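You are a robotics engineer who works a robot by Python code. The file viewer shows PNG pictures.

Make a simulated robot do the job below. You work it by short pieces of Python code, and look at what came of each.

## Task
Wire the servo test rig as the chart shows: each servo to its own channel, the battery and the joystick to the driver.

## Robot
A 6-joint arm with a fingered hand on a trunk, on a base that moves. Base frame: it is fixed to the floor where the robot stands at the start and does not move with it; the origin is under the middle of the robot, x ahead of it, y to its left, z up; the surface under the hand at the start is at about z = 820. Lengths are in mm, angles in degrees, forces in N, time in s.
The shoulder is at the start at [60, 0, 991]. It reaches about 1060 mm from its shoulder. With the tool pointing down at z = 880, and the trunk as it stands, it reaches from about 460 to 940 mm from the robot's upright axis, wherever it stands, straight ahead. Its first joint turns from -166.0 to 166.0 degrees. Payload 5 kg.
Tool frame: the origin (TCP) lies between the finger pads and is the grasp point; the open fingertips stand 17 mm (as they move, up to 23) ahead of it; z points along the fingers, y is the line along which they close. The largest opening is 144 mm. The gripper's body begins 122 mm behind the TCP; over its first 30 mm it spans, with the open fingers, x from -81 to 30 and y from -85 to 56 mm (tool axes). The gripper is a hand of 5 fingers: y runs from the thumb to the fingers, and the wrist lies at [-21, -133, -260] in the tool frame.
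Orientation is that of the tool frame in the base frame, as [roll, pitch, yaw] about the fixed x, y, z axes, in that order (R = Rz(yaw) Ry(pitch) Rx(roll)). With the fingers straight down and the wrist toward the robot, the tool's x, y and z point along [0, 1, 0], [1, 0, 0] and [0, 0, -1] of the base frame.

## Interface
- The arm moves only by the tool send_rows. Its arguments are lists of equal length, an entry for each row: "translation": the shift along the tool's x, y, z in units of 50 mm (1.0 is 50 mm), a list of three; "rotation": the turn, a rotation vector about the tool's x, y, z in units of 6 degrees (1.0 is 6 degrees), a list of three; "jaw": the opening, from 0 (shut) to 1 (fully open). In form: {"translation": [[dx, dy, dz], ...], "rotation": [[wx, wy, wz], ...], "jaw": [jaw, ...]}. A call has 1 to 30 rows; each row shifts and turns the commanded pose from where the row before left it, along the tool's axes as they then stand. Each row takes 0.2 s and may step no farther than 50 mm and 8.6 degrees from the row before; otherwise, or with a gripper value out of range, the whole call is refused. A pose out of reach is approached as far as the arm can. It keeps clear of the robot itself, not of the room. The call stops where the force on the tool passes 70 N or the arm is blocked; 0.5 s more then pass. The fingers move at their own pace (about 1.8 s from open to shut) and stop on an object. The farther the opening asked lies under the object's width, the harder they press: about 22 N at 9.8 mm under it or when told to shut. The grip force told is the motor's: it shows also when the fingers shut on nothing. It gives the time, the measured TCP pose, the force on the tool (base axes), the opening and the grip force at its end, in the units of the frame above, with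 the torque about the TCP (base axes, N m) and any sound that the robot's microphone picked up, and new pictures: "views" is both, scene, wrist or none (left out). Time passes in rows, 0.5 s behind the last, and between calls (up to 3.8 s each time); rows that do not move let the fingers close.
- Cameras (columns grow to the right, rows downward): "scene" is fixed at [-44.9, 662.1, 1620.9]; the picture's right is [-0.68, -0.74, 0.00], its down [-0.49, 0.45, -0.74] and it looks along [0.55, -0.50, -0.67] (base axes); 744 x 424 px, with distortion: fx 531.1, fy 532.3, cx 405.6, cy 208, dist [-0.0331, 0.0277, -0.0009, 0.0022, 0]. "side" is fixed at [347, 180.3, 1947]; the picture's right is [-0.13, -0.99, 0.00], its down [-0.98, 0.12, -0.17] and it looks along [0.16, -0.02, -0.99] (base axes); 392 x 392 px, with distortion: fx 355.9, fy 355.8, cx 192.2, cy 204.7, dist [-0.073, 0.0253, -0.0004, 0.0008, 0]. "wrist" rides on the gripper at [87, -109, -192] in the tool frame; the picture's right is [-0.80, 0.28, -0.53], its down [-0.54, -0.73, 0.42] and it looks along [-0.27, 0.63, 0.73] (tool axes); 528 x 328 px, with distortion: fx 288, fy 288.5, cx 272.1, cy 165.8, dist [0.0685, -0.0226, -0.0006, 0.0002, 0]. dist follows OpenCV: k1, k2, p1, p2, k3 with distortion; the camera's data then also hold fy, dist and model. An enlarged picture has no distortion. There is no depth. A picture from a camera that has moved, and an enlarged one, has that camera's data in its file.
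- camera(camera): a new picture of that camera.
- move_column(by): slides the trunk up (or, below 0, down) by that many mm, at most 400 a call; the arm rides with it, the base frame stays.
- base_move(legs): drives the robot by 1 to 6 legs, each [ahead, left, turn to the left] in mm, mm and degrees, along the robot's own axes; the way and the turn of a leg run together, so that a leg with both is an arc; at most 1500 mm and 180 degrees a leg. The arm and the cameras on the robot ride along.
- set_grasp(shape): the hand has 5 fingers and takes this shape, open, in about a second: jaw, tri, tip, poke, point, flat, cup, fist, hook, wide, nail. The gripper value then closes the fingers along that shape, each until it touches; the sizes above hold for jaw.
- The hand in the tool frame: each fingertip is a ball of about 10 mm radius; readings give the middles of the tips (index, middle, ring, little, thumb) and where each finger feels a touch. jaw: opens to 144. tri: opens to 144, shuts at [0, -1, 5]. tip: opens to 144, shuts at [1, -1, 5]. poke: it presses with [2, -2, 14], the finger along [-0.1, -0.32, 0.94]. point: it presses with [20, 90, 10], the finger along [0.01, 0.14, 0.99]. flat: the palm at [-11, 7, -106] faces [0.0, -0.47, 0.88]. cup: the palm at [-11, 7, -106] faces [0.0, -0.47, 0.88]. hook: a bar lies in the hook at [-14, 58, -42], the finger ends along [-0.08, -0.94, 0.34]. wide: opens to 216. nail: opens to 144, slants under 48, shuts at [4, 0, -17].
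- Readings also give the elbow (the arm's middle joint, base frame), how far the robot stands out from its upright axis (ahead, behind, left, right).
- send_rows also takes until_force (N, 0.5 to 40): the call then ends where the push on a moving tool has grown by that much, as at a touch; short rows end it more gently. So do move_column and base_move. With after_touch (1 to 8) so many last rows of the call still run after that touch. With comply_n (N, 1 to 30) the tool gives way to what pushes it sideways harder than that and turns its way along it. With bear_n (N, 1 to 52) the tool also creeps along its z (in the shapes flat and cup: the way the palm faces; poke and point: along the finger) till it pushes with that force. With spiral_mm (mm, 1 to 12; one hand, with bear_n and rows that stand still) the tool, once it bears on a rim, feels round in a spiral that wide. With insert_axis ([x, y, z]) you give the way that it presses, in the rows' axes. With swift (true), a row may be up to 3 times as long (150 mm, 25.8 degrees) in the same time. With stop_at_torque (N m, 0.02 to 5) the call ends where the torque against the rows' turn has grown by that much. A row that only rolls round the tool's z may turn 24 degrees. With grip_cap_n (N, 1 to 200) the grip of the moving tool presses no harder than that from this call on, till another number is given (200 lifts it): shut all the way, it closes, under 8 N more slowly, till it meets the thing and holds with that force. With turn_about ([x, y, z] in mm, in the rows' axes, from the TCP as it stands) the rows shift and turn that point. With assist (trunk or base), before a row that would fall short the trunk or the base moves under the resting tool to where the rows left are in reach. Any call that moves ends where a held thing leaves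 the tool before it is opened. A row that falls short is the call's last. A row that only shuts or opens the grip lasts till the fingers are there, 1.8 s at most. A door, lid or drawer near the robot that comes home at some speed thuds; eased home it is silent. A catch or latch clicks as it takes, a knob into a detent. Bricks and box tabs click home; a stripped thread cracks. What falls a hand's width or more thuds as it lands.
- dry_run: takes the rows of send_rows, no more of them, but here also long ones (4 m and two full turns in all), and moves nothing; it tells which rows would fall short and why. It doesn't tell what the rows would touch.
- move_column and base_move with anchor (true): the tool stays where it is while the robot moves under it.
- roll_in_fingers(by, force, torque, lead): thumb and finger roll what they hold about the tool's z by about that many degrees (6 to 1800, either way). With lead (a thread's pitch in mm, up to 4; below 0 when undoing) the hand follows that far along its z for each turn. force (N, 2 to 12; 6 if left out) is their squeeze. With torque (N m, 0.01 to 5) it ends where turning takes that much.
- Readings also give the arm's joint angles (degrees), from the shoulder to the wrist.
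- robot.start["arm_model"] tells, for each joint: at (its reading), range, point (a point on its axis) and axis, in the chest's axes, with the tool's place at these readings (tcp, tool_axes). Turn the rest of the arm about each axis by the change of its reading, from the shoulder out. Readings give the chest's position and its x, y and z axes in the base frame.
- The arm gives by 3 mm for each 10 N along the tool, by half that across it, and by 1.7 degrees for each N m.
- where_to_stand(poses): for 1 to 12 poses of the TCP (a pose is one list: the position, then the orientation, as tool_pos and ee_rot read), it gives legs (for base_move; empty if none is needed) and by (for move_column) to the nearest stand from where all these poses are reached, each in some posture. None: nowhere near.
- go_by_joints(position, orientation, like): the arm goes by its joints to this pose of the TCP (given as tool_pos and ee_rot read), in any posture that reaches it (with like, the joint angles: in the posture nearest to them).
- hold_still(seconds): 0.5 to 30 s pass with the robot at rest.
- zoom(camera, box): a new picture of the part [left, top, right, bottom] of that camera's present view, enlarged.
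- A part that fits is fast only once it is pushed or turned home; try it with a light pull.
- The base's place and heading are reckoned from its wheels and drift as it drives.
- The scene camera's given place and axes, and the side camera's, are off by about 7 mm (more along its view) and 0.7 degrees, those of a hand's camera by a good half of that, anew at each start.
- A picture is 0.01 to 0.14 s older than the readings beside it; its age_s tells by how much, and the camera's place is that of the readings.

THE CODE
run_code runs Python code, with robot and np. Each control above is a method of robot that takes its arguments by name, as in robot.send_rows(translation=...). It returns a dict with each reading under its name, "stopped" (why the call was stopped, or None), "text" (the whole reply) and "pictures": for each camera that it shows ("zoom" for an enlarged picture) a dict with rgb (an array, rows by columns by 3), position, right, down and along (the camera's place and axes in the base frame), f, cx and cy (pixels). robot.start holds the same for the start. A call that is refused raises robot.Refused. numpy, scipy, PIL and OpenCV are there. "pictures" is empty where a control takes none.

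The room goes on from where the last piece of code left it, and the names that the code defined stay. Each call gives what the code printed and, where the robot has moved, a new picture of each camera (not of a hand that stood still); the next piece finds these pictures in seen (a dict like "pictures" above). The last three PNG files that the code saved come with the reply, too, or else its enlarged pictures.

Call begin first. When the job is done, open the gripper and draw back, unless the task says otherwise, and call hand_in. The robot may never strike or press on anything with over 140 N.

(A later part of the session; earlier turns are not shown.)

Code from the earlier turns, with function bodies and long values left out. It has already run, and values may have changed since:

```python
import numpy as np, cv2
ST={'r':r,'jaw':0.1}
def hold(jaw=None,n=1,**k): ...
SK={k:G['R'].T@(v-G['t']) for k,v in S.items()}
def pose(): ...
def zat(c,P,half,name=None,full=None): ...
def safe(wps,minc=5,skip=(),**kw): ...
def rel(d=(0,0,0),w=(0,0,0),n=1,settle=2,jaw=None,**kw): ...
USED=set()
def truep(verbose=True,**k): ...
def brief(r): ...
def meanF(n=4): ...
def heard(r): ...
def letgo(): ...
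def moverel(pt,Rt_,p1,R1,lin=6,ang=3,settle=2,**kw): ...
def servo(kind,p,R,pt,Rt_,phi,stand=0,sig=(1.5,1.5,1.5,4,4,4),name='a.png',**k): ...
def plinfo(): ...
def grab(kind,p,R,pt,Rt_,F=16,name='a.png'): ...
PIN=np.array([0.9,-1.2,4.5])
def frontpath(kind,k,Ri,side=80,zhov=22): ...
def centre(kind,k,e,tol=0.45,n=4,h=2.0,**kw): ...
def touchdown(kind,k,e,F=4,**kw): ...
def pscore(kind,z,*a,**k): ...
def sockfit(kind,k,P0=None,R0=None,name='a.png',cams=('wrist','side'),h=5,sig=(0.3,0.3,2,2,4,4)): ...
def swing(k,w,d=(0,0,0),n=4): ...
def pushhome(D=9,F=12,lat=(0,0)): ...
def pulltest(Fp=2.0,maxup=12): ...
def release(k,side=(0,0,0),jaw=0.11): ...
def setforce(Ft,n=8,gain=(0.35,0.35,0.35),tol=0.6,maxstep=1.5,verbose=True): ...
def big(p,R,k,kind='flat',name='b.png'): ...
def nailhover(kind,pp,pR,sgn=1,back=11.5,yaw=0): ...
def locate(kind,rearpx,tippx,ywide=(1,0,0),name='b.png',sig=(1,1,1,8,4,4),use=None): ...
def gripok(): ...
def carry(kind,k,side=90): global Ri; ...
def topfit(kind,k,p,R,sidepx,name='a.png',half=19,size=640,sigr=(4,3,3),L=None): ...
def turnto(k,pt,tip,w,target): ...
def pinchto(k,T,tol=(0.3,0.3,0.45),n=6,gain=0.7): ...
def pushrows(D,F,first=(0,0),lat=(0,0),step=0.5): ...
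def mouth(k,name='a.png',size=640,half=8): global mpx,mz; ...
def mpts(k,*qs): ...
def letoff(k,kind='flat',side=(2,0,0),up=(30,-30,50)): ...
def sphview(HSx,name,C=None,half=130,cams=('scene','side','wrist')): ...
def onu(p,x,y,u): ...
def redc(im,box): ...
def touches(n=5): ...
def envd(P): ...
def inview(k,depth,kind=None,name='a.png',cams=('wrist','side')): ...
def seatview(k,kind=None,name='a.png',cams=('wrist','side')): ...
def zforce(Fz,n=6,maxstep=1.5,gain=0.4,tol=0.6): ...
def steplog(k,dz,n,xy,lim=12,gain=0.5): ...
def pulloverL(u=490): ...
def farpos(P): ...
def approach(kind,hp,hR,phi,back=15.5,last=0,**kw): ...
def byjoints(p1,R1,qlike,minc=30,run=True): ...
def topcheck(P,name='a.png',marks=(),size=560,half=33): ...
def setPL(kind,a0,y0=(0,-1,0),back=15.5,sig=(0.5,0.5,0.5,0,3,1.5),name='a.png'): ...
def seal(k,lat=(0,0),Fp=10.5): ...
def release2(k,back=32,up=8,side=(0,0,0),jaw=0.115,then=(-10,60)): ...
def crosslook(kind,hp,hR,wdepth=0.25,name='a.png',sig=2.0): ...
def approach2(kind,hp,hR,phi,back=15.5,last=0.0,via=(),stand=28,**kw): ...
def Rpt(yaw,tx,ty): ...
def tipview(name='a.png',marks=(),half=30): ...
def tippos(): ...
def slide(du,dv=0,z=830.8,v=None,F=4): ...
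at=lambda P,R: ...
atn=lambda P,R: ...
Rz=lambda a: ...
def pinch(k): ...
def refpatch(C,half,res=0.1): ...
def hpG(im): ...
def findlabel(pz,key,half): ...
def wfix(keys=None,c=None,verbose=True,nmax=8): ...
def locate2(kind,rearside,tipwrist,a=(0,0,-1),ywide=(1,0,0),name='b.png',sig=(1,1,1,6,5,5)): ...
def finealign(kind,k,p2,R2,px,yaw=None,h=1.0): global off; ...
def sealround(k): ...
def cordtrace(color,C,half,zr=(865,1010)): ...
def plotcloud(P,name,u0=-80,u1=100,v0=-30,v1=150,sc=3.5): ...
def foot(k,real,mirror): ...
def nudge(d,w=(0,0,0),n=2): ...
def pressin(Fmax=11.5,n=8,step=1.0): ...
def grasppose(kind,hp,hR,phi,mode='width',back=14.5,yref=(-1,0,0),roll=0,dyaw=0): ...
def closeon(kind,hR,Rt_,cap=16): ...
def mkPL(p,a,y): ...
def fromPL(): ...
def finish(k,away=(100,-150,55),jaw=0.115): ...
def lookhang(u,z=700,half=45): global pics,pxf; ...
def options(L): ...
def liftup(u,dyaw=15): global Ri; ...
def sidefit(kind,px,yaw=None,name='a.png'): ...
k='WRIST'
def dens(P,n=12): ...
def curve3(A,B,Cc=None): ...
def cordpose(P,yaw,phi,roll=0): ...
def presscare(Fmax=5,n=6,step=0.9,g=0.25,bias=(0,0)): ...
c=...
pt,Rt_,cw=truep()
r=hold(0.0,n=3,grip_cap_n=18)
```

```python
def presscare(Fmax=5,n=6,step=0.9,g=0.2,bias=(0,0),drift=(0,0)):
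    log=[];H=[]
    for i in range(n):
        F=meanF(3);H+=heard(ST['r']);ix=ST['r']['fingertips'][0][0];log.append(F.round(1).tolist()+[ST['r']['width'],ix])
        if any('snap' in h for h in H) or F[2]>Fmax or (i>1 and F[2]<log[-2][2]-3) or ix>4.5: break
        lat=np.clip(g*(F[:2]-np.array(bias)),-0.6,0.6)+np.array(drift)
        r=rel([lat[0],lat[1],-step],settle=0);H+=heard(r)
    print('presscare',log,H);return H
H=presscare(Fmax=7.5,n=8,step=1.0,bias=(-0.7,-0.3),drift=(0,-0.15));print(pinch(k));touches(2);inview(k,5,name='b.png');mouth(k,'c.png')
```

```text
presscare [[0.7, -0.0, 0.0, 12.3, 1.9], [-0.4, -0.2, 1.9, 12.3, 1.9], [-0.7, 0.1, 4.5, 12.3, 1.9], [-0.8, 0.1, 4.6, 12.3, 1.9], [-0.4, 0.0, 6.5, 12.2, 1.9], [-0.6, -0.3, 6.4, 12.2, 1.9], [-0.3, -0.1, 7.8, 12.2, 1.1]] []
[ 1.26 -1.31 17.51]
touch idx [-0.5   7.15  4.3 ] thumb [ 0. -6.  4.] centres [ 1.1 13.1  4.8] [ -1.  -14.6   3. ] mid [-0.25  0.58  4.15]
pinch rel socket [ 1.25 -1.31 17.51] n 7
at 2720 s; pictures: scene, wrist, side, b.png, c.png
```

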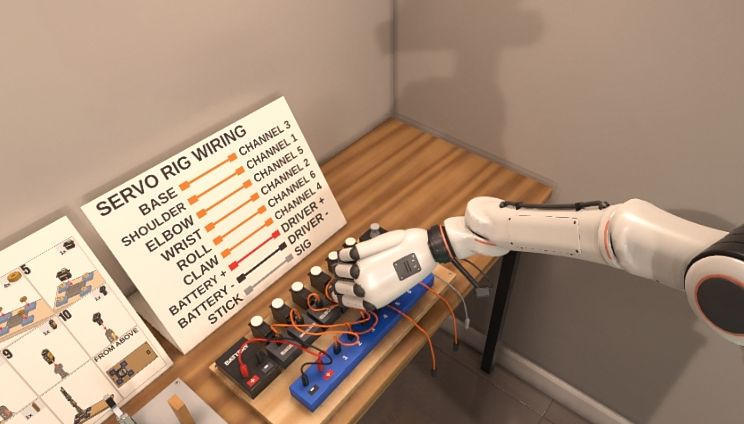

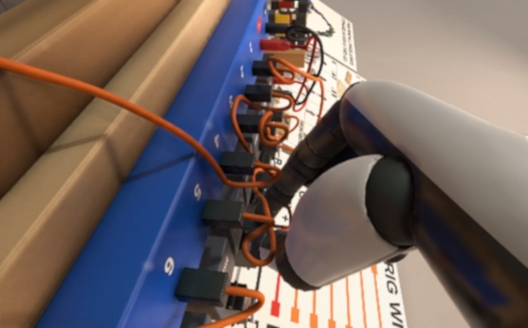

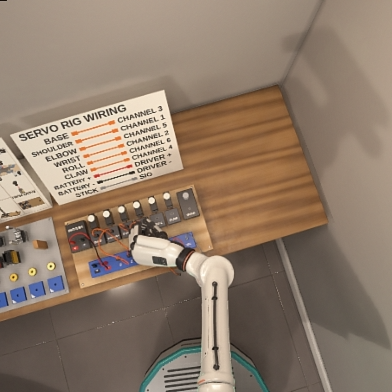

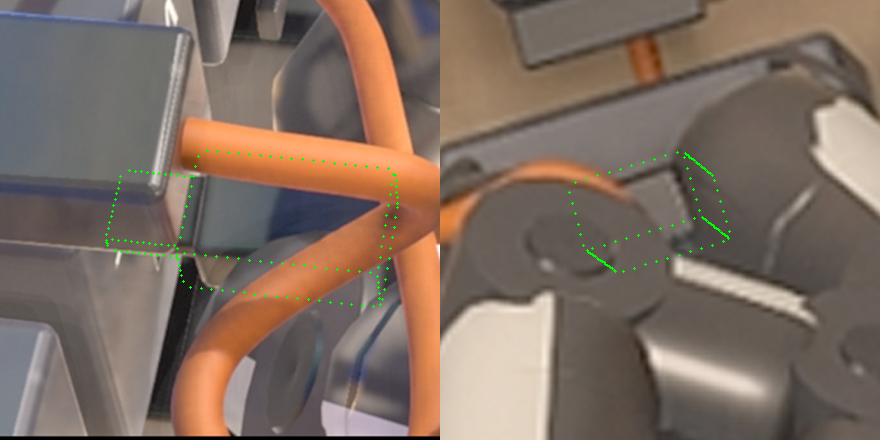

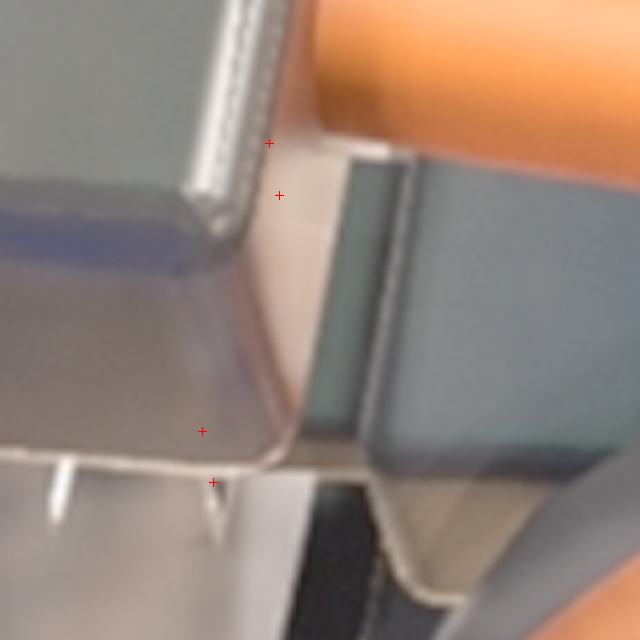

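```python
rel([0.5,1.0,0],n=2)
H=presscare(Fmax=12,n=8,step=1.0,bias=(-1.0,-0.5));print(pinch(k));touches(2);inview(k,7.8,name='b.png');mouth(k,'c.png')
```

```text
presscare [[-0.3, -0.4, 8.3, 12.2, 1.1], [-0.9, -0.7, 8.7, 12.2, 1.1], [-1.1, -0.9, 8.0, 12.2, 0.6], [-1.4, -0.5, 7.4, 12.2, 0.6]] ['heard: snap']
[ 1.99 -0.22 13.17]
touch idx [1.25 6.45 3.6 ] thumb [-0.2  -4.85  2.85] centres [ 0.6 14.4  5.2] [ -1.5 -13.2   3. ] mid [0.53 0.8  3.22]
pinch rel socket [ 2.   -0.23 13.13] n 7
at 2725 s; pictures: scene, wrist, side, b.png, c.png
```

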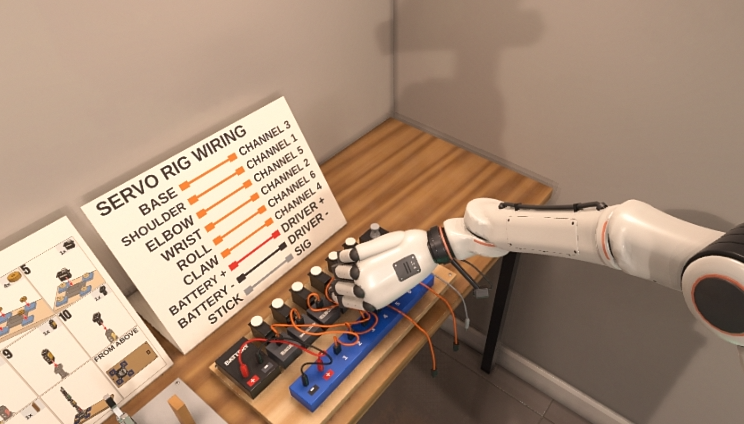

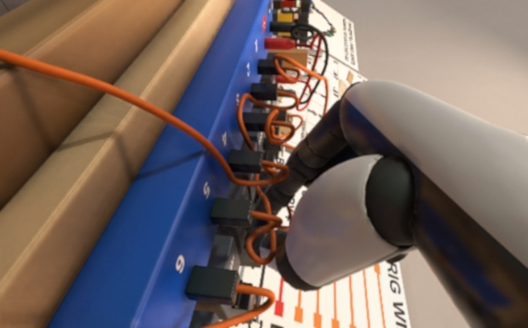

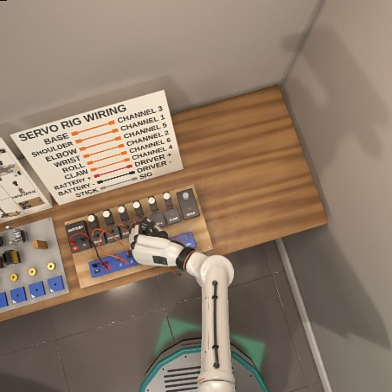

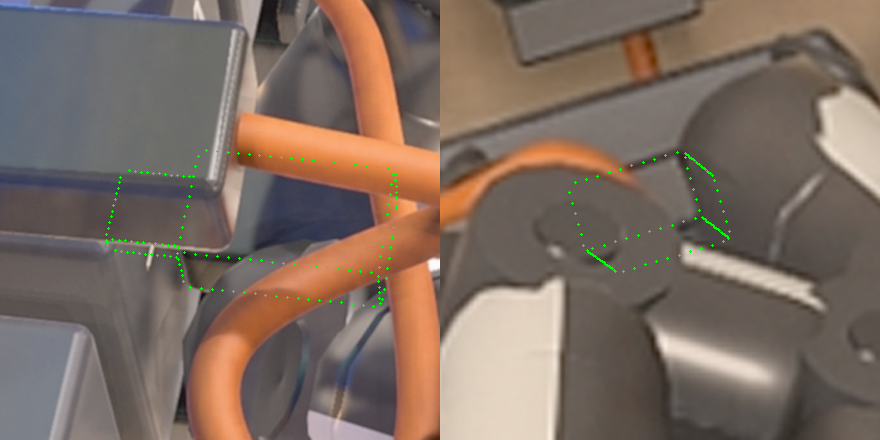

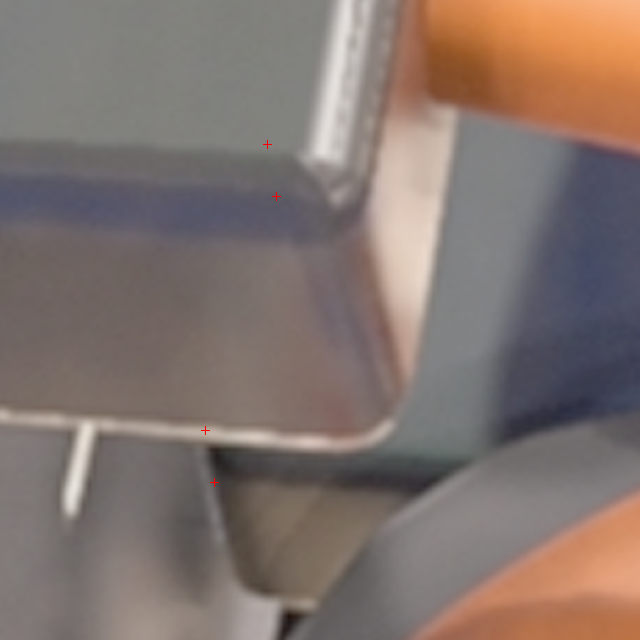

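```python
def finish(k,away=(100,-150,55),jaw=0.125,press=9.5):
    zforce(press,n=3,maxstep=1.0,tol=1.2)
    zforce(0,maxstep=2.0,n=7,tol=1.0);zforce(-3,maxstep=0.7,n=7,tol=0.7);seatview(k,name='c.png');print(ST['r'].get('touch'),ST['r']['fingertips'][0])
    zforce(6,maxstep=2.2,n=5,tol=1.5);rel([0,0,1.8],n=1)
    r=release(k,jaw=jaw)
    if r['stopped'] and 'left the tool' in r['stopped']:
        p,R=pose();r=rel(-20*R[:,2]+[0,0,45],n=8,settle=0,until_force=3.5);brief(r)
    if not r['stopped']:
        p,R=pose();r=safe([(p+[10,-20,55],R),(p+np.array(away),R)],lin=15,until_force=4)
    seatview(k,cams=('scene','side'),name='b.png');zat('scene',[SK[k][0]+10,30,890],130,'a.png')
finish(k,away=(120,-180,60))
```

```text
zforce 9.5 [[-1.3, -0.6, 6.8], [-1.6, -0.8, 7.4], [-0.8, -1.4, 7.5]] []
zforce 0 [[-0.3, -0.8, 9.0], [-0.0, 0.1, 6.3], [-1.0, 0.6, 3.0], [-1.2, 0.5, 1.8], [-1.5, 0.5, 0.1]] []
zforce -3 [[-0.3, 0.7, -0.0], [-0.7, 0.4, 0.3], [-0.8, -0.4, -0.2], [-0.5, -0.4, 0.1], [1.4, 1.3, -1.3], [1.3, 0.8, -1.6], [1.4, 1.1, -0.9]] ['heard: pop']
[[0.9, 6.3, 4.4], None, None, None, [-0.2, -5.7, 3.7]] [2.8, 12.4, 4.6]
zforce 6 [[-1.0, -0.4, 3.6], [-0.1, -0.0, 5.1]] []
z 907.8 p [173.41  65.77] F [ 0.87  0.36 -0.2 ] w 16.9 g 0.1 touch None | None | []
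z 963.9 p [175.33  50.83] F [ 0.85 -0.35 -0.4 ] w 16.3 g 0.0 touch None | None | []
check: worst (92.0, 'plugWRIST', 'h8', [179.0, 44.0, 982.0]) maxjstep 2.9 ikerr 0.0 qend [ 31.  10.   0. 108. -80. -93.  32.] min|J6| 70.0
t 2764.0 p [ 295.94 -131.05 1024.63] x [-0.12 -0.58 -0.81] z [-0.1   0.81 -0.57] F [ 0.82  0.06 -1.  ] w 16.3 g 0.1 q [31.4, 10.1, 0.0, 108.4, -80.2, -92.5, 31.6]
at 2764 s; pictures: scene, wrist, side, c.png, b.png, a.png
```

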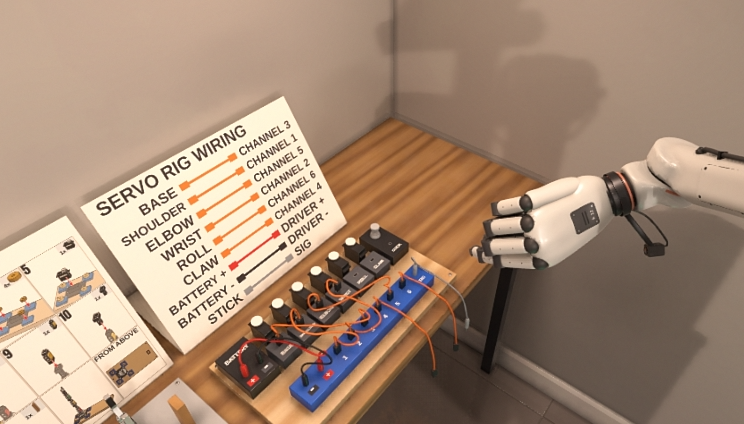

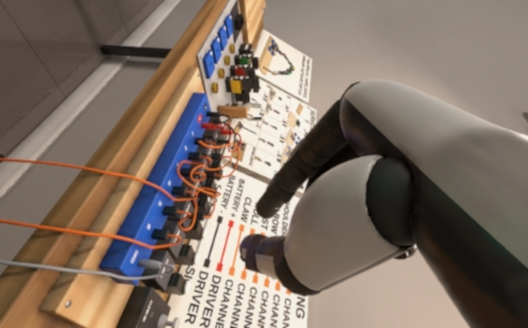

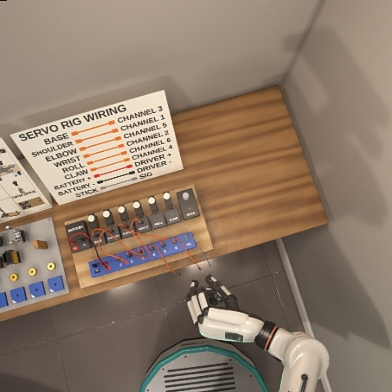

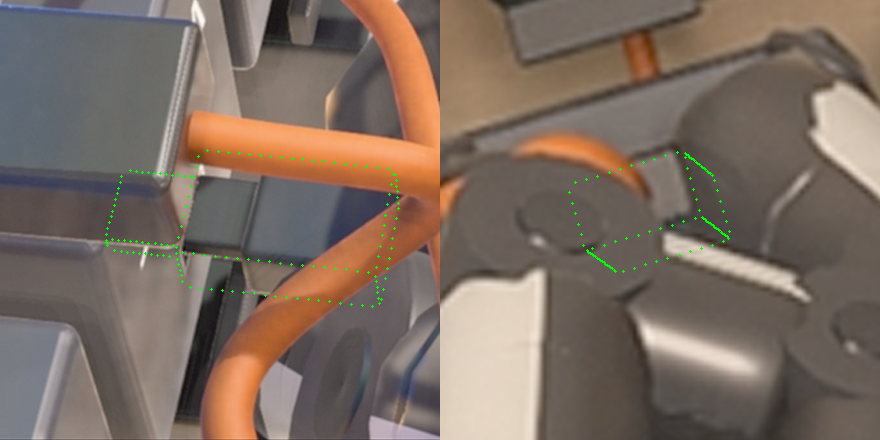

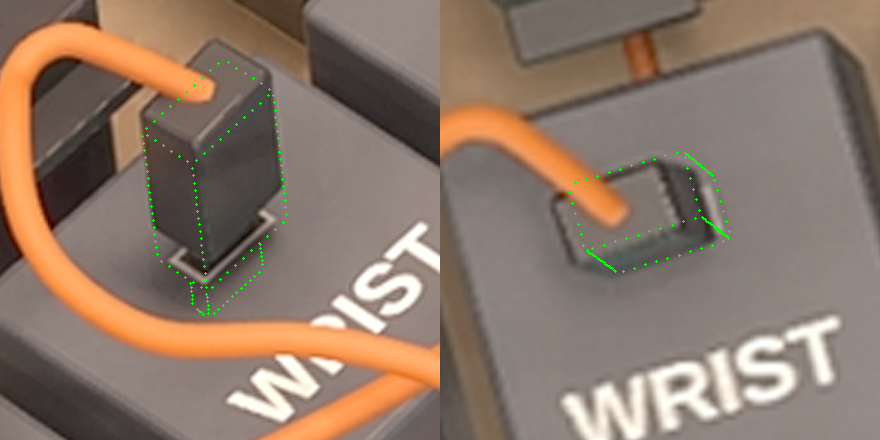

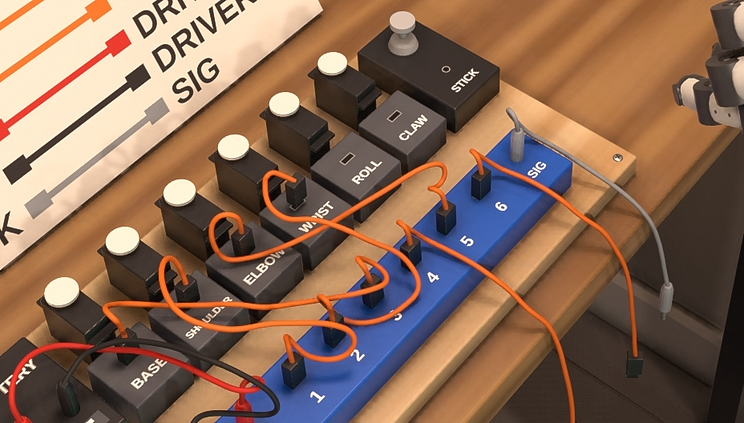

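```python
USED.discard(k)
Rs=pose()[1];pg=SK[k]+[0.6,-0.2,19.4]-Rs@PIN
hold(0.15,n=1,grip_cap_n=200)
p0=pg-22*Rs[:,2]+[0,0,8]
r=safe([(p0-20*Rs[:,2]+[10,-20,70],Rs),(p0-20*Rs[:,2]+[0,0,40],Rs),(p0,Rs)],lin=12,until_force=3)
c=pinch(k);print(c, p0+Rs@PIN-SK[k])
inview(k,3.7,name='b.png');zat('wrist',SK[k]+[0,0,15],45,'c.png')
```

```text
check: worst (27.6, 'plugELBOW', 'h0', [172.0, 66.0, 906.0]) maxjstep 3.0 ikerr 0.0 qend [  9.  35.   0.  91. -76. -68.  19.] min|J6| 68.0
t 2776.6 p [172.34  69.   904.73] x [-0.12 -0.58 -0.8 ] z [-0.1   0.81 -0.57] F [-0.13 -0.18 -0.5 ] w 19.6 g 0.0 q [9.3, 35.2, 0.0, 90.2, -76.2, -67.8, 19.4] 
[  2.13 -14.86  37.25] [  2.69 -18.12  39.99]
pinch rel socket [  2.13 -14.85  37.25] n 10
at 2777 s; pictures: scene, wrist, side, b.png, c.png
```

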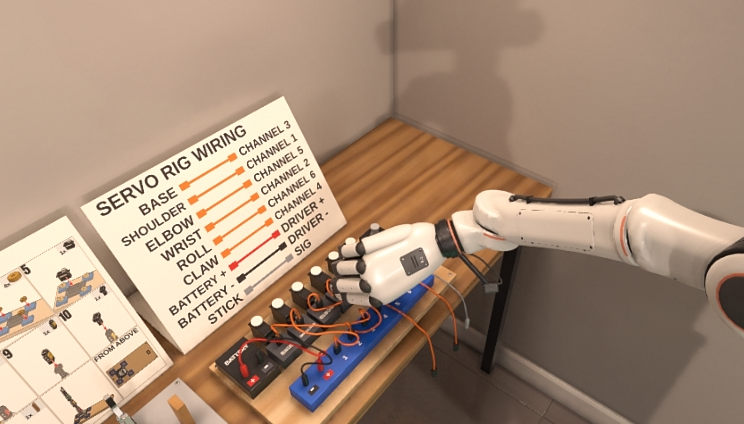

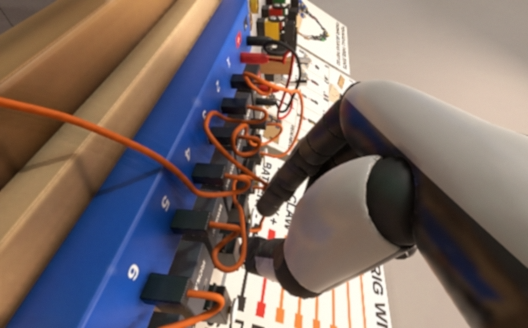

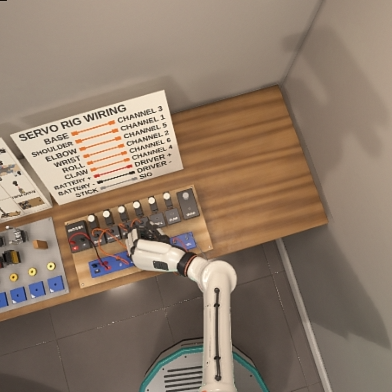

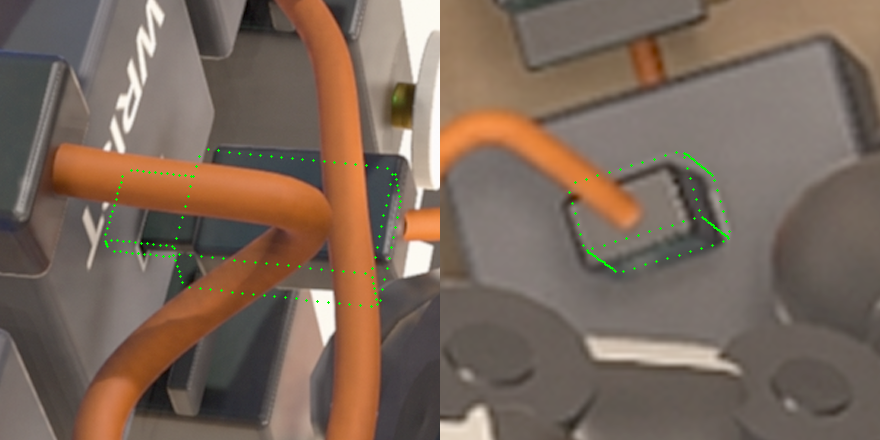

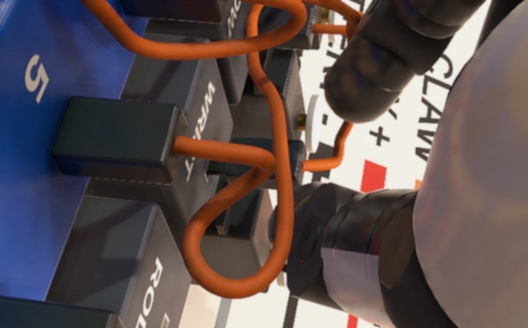

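```python
hold(0.12,n=2)
T=np.array([0.5,-0.7,20.2]);c=pinch(k)
r=rel((T+[0,-5,5])-c,n=10,settle=0,until_force=2.5);brief(r)
c=pinch(k);print(c);inview(k,2.7,name='a.png')
r=rel(T-c,n=6,settle=0,until_force=2.5);brief(r)
print(pinch(k));inview(k,2.7,name='b.png')
```

```text
z 893.9 p [171.49  78.27] F [ 0.05 -0.31 -0.8 ] w 15.7 g 0.0 touch None | None | []
[ 2.   -6.12 27.18]
pinch rel socket [ 2.   -6.12 27.18] n 10
z 886.1 p [169.14  82.93] F [ 0.13 -0.43  0.3 ] w 15.7 g 0.0 touch None | None | []
[-0.21 -0.94 19.5 ]
pinch rel socket [-0.22 -0.94 19.5 ] n 7
at 2781 s; pictures: scene, wrist, side, a.png, b.png
```

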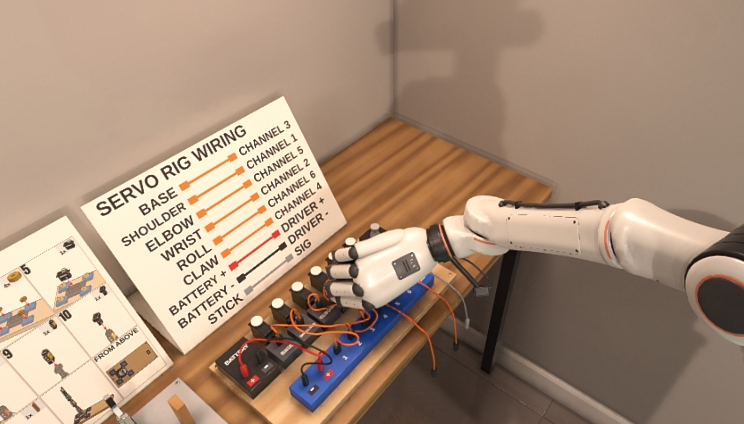

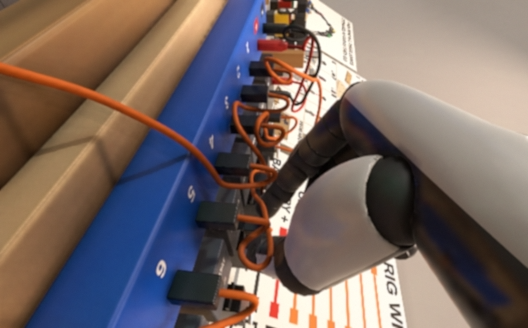

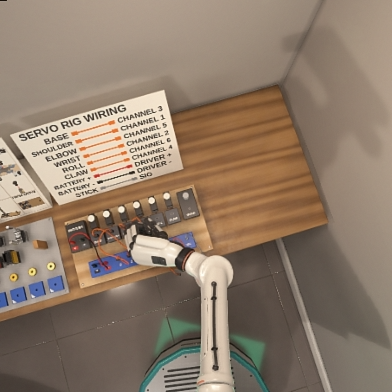

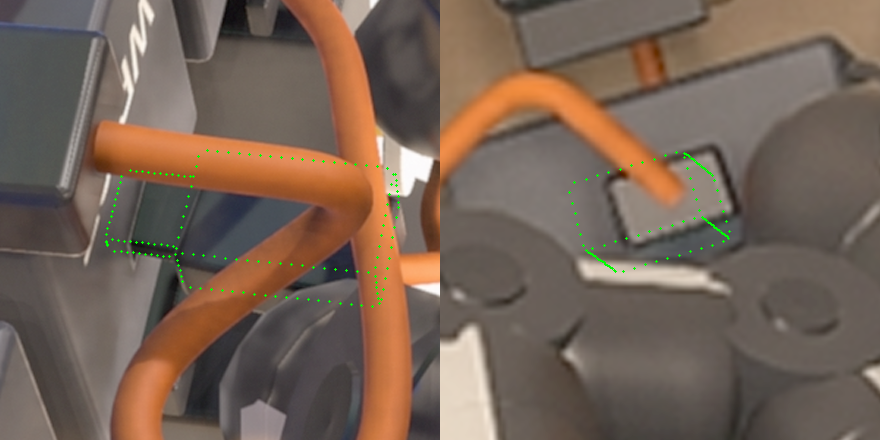

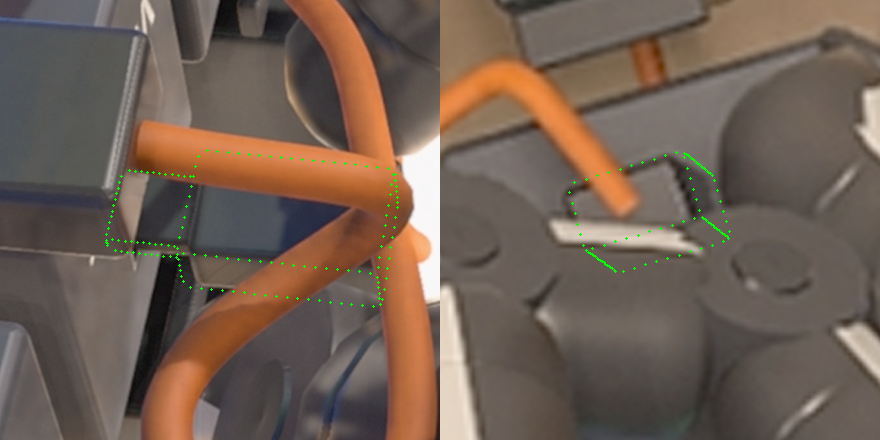

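```python
c=pinchto(k,[0.5,-0.4,20.9],tol=(0.55,0.5,0.45),n=6);print(pinch(k))
def staged(cap=18):
    r=hold(0.088,n=3,grip_cap_n=4);brief(r)
    if r['gripper_force']<2: r=hold(0.06,n=3,grip_cap_n=4);brief(r)
    r=hold(0.0,n=3,grip_cap_n=10);brief(r)
    r=hold(0.0,n=3,grip_cap_n=cap);brief(r);touches(2)
staged();print(meanF(3))
inview(k,2.0,name='b.png');mouth(k,'c.png')
```

```text
pinchto [[-0.22, -0.94, 19.5], [-0.05, 0.35, 19.97], [0.81, -0.82, 20.18], [-0.1, -0.28, 21.02], [0.15, -0.65, 21.87], [0.51, 0.51, 20.91]]
[ 0.45  0.32 20.99]
z 888.0 p [170.51  84.42] F [ 0.95 -0.97 -0.6 ] w 13.9 g 3.7 touch [[0.0, 5.0, 3.4], None, None, None, [1.3, -7.0, 3.9]] | None | ['mean force: [-0.2, -0.06, 0.12]']
z 888.9 p [171.38  83.57] F [-0.06  0.82 -0.4 ] w 10.2 g 10.0 touch [[1.1, 6.2, 5.0], None, None, None, [1.8, -7.1, 4.5]] | None | ['mean force: [0.02, -0.07, 0.19]']
z 889.0 p [171.18  83.6 ] F [ 0.36 -0.26  0.1 ] w 8.8 g 18.5 touch [[0.7, 5.1, 4.8], None, None, None, [1.1, -6.4, 3.9]] | None | ['mean force: [0.17, -0.36, 0.43]']
touch idx [1.95 5.75 4.8 ] thumb [ 1.2  -5.65  4.35] centres [ 3.4 11.7  6.1] [ -0.3 -14.5   4.4] mid [1.58 0.05 4.58]
[0.09 0.42 1.19]
pinch rel socket [ 0.19 -0.13 21.2 ] n 8
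at 2790 s; pictures: scene, wrist, side, b.png, c.png
```

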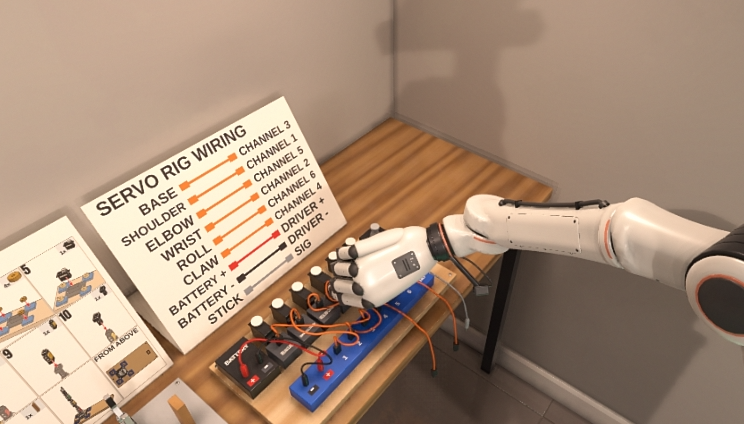

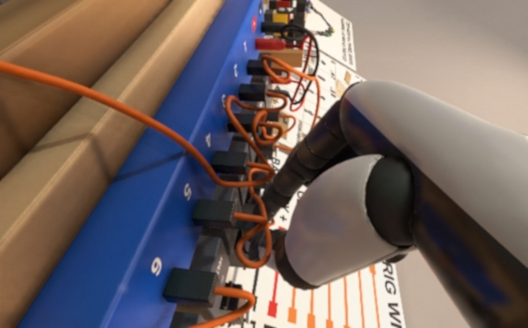

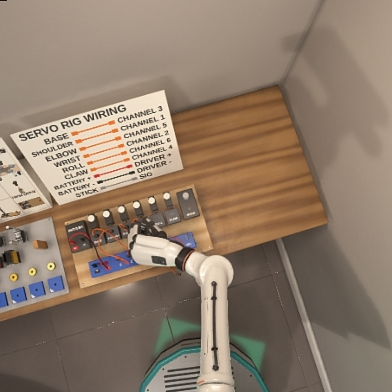

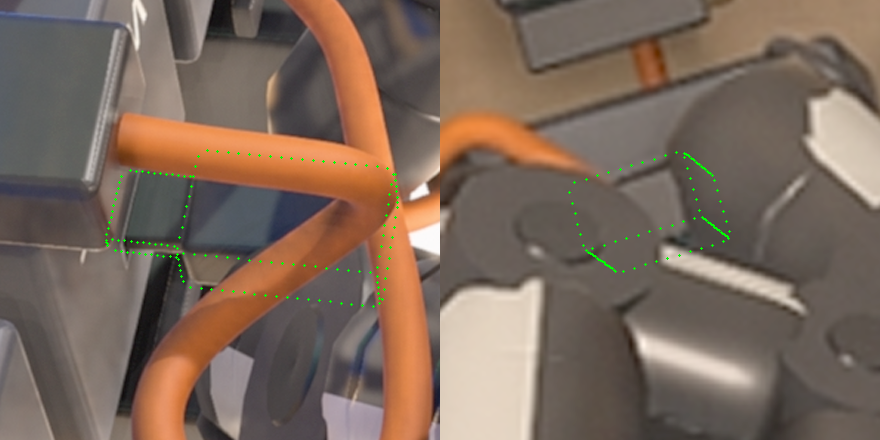

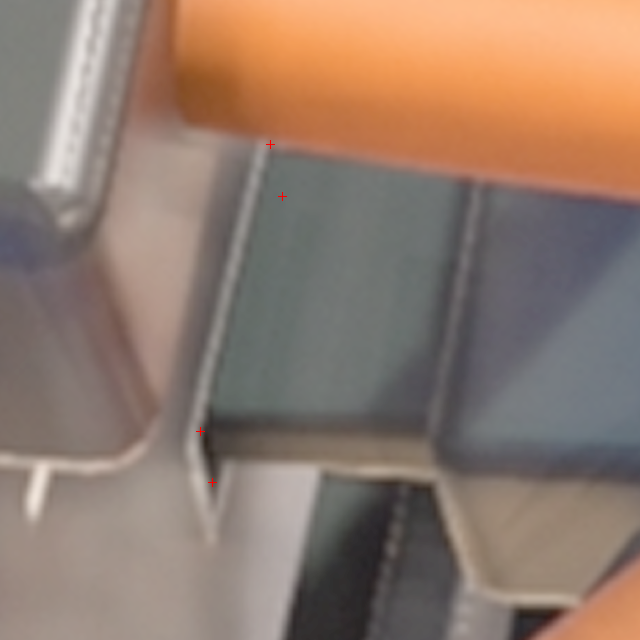

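```python
rel([0.8,0.6,0],n=2)
H=presscare(Fmax=6.5,n=8,step=1.0,bias=(-0.8,-0.4));print(pinch(k));touches(2);inview(k,3.7,name='b.png');mouth(k,'c.png')
```

```text
presscare [[-0.8, -0.0, 0.9, 8.2, 2.6], [-1.6, 0.1, 2.7, 8.1, 1.8], [-2.3, 0.2, 4.3, 8.1, 1.8], [-1.5, -0.3, 4.9, 8.1, 1.8], [-1.0, -0.1, 5.9, 8.1, 1.8], [-1.0, -0.7, 7.3, 8.1, 1.8]] []
[ 1.21  0.52 18.95]
touch idx [1.3  5.9  5.25] thumb [ 0.1  -6.05  3.95] centres [ 1.8 13.3  5.5] [ -0.7 -13.7   2.8] mid [ 0.7  -0.07  4.6 ]
pinch rel socket [ 1.21  0.52 18.91] n 7
at 2798 s; pictures: scene, wrist, side, b.png, c.png
```

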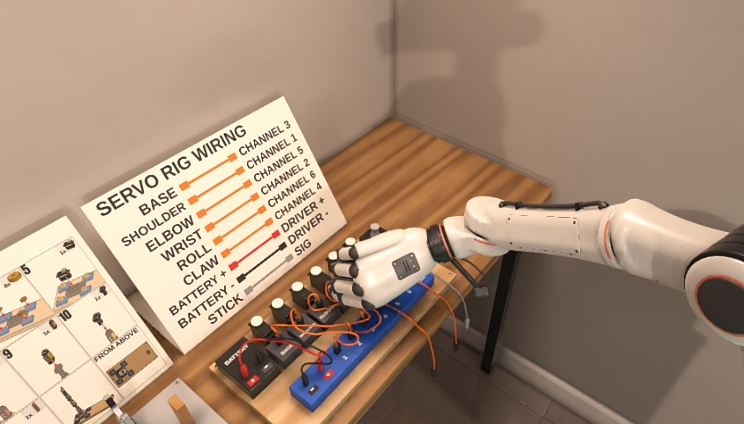

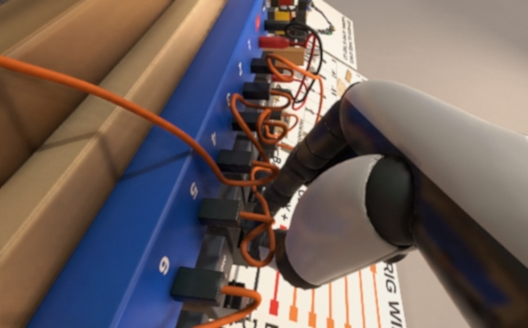

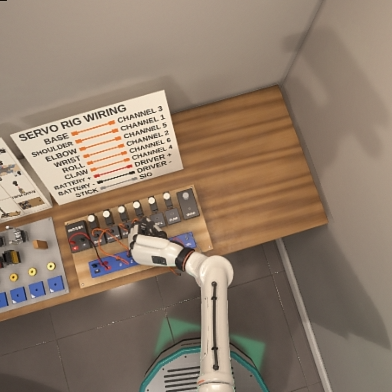

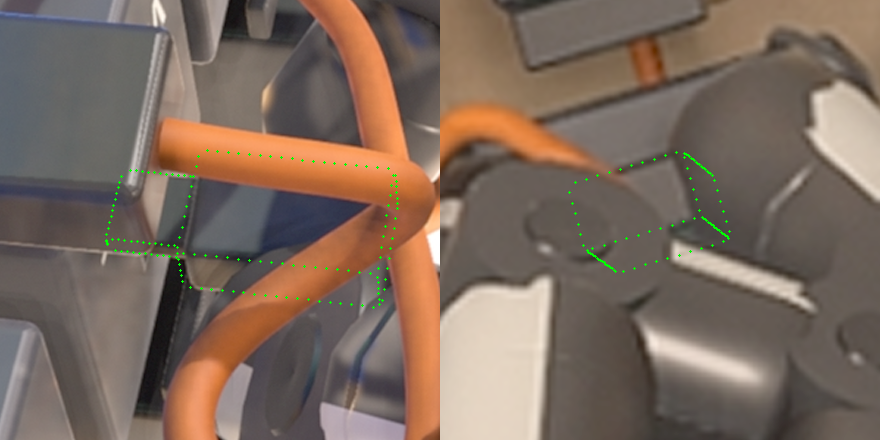

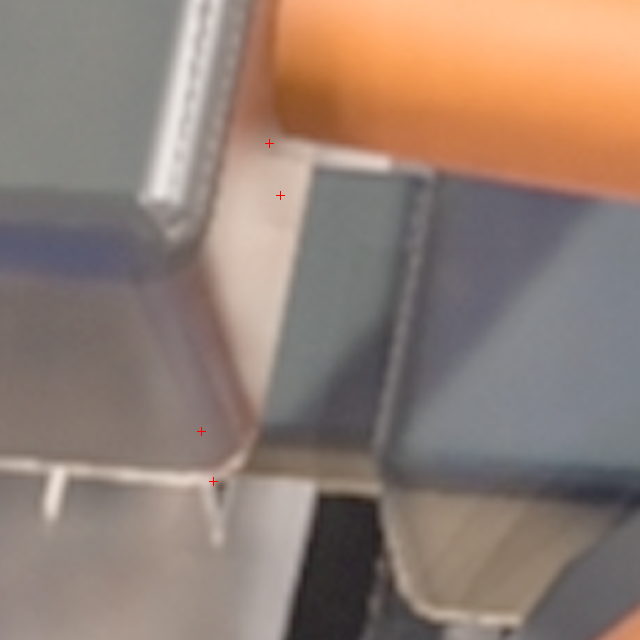

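```python
H=presscare(Fmax=12,n=9,step=1.0,bias=(-1.0,-0.6));print(pinch(k));touches(2);inview(k,7.8,name='b.png');mouth(k,'c.png')
```

```text
presscare [[-1.2, -0.7, 6.9, 8.1, 1.8], [-0.6, -0.2, 7.0, 8.1, 1.8], [-1.0, -0.5, 7.2, 8.1, 1.8], [-1.4, -0.4, 8.6, 8.0, 1.8], [-1.8, -0.4, 9.6, 7.9, 1.8], [-1.3, -0.2, 7.3, 7.9, 1.8]] ['heard: snap']
[ 0.91 -0.22 14.07]
touch idx [1.2  5.55 4.95] thumb [-1.15 -5.85  4.15] centres [ 1.8 13.3  5.5] [ -1.9 -13.7   4. ] mid [ 0.03 -0.15  4.55]
pinch rel socket [ 0.91 -0.19 14.02] n 7
at 2805 s; pictures: scene, wrist, side, b.png, c.png
```

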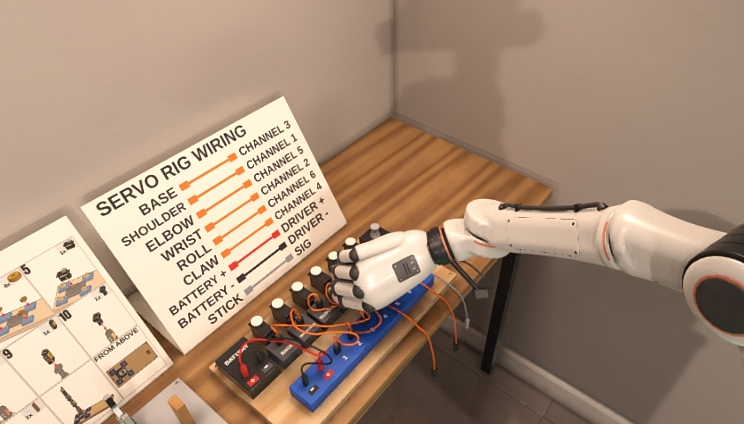

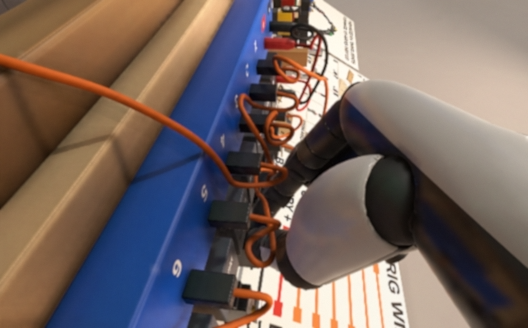

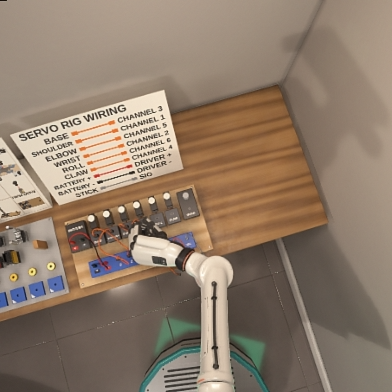

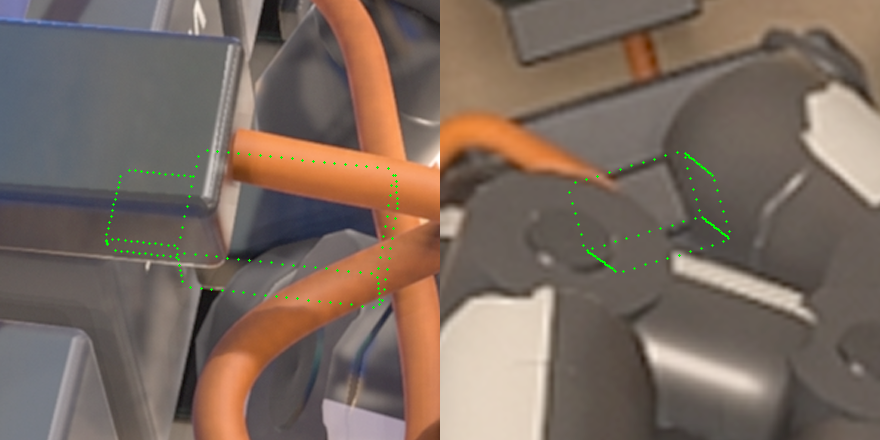

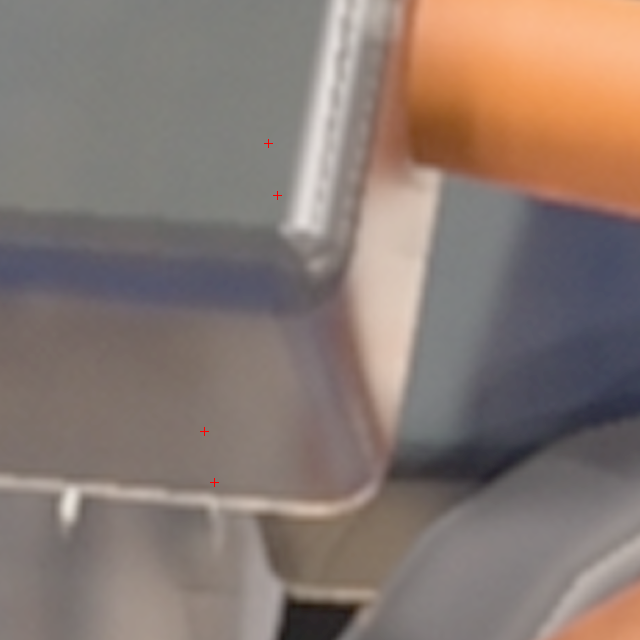

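```python
H=presscare(Fmax=9.5,n=4,step=1.0,bias=(-1.0,-0.4));print(pinch(k));touches(2);inview(k,7.8,name='b.png');mouth(k,'c.png')
```

```text
presscare [[-1.2, -0.5, 6.9, 7.9, 1.8], [-0.9, -0.3, 7.1, 7.9, 1.8], [0.0, -0.8, 8.5, 7.9, 1.8], [-0.7, -1.0, 9.8, 7.9, 1.8]] []
[ 0.72  0.11 12.47]
touch idx [0.8  5.85 4.5 ] thumb [-1.1  -4.85  3.7 ] centres [ 1.8 13.3  5.5] [ -3.4 -14.5   3.6] mid [-0.15  0.5   4.1 ]
pinch rel socket [ 0.75  0.1  12.47] n 7
at 2809 s; pictures: scene, wrist, side, b.png, c.png
```

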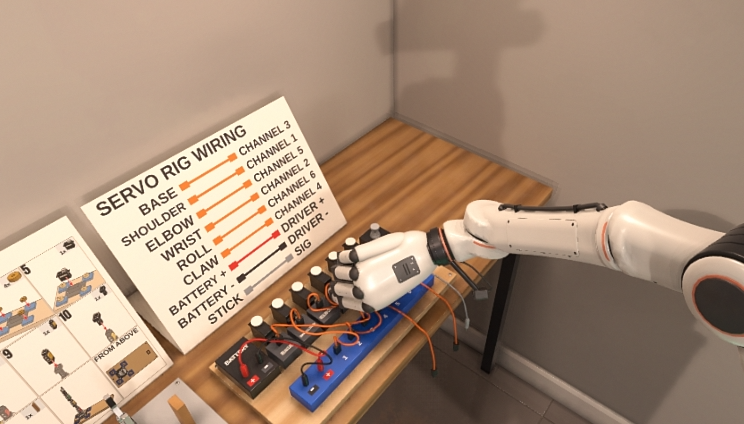

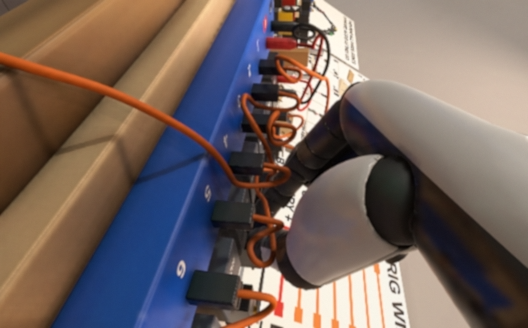

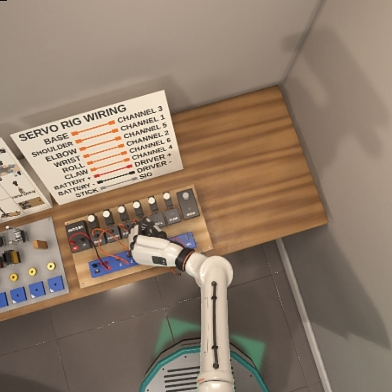

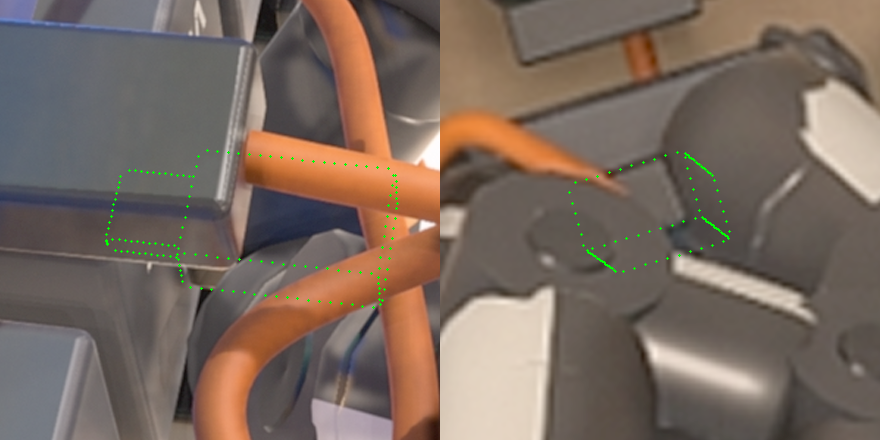

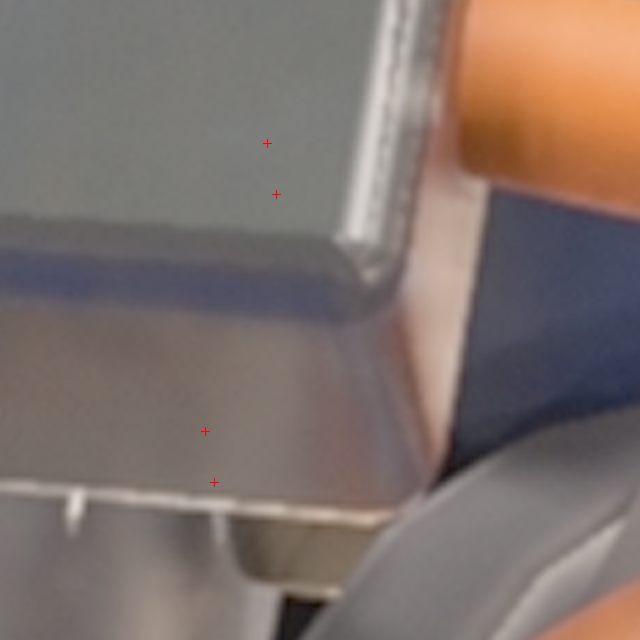

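```python
def steps(dz,n,stop):
    H=[]
    for i in range(n):
        r=rel([0,0,dz],settle=0);H+=heard(r);F=meanF(3);H+=heard(ST['r'])
        print(i,F.round(1),pinch(k).round(1),ST['r']['fingertips'][0],ST['r']['fingertips'][4],H)
        if stop(F) or H: break
    return H
steps(1.0,10,lambda F:F[2]<1.0);mouth(k,'c.png');inview(k,7.8,name='b.png')
```

```text
0 [-1.5 -0.5  7.2] [ 0.9 -0.  12.7] [1.8, 13.3, 5.5] [-2.1, -13.6, 2.6] []
1 [-0.5  0.4  5.2] [ 0.9 -0.3 13. ] [1.8, 13.3, 5.5] [-2.1, -13.6, 2.6] []
2 [-1.   0.1  5.1] [ 1.  -0.2 13.1] [1.8, 13.3, 5.5] [-2.1, -13.6, 2.6] []
3 [-1.4 -0.   3.8] [ 1.2 -0.2 13.4] [1.8, 13.3, 5.5] [-2.1, -13.6, 2.6] []
4 [-0.2  1.1  1.6] [ 1.  -0.5 13.6] [3.1, 12.7, 6.4] [-2.1, -13.6, 2.6] []
5 [-0.2  0.8  0.3] [ 1.  -0.5 13.9] [3.1, 12.7, 6.4] [-0.9, -13.3, 2.5] []
pinch rel socket [ 1.02 -0.46 13.92] n 7
at 2816 s; pictures: scene, wrist, side, c.png, b.png
```

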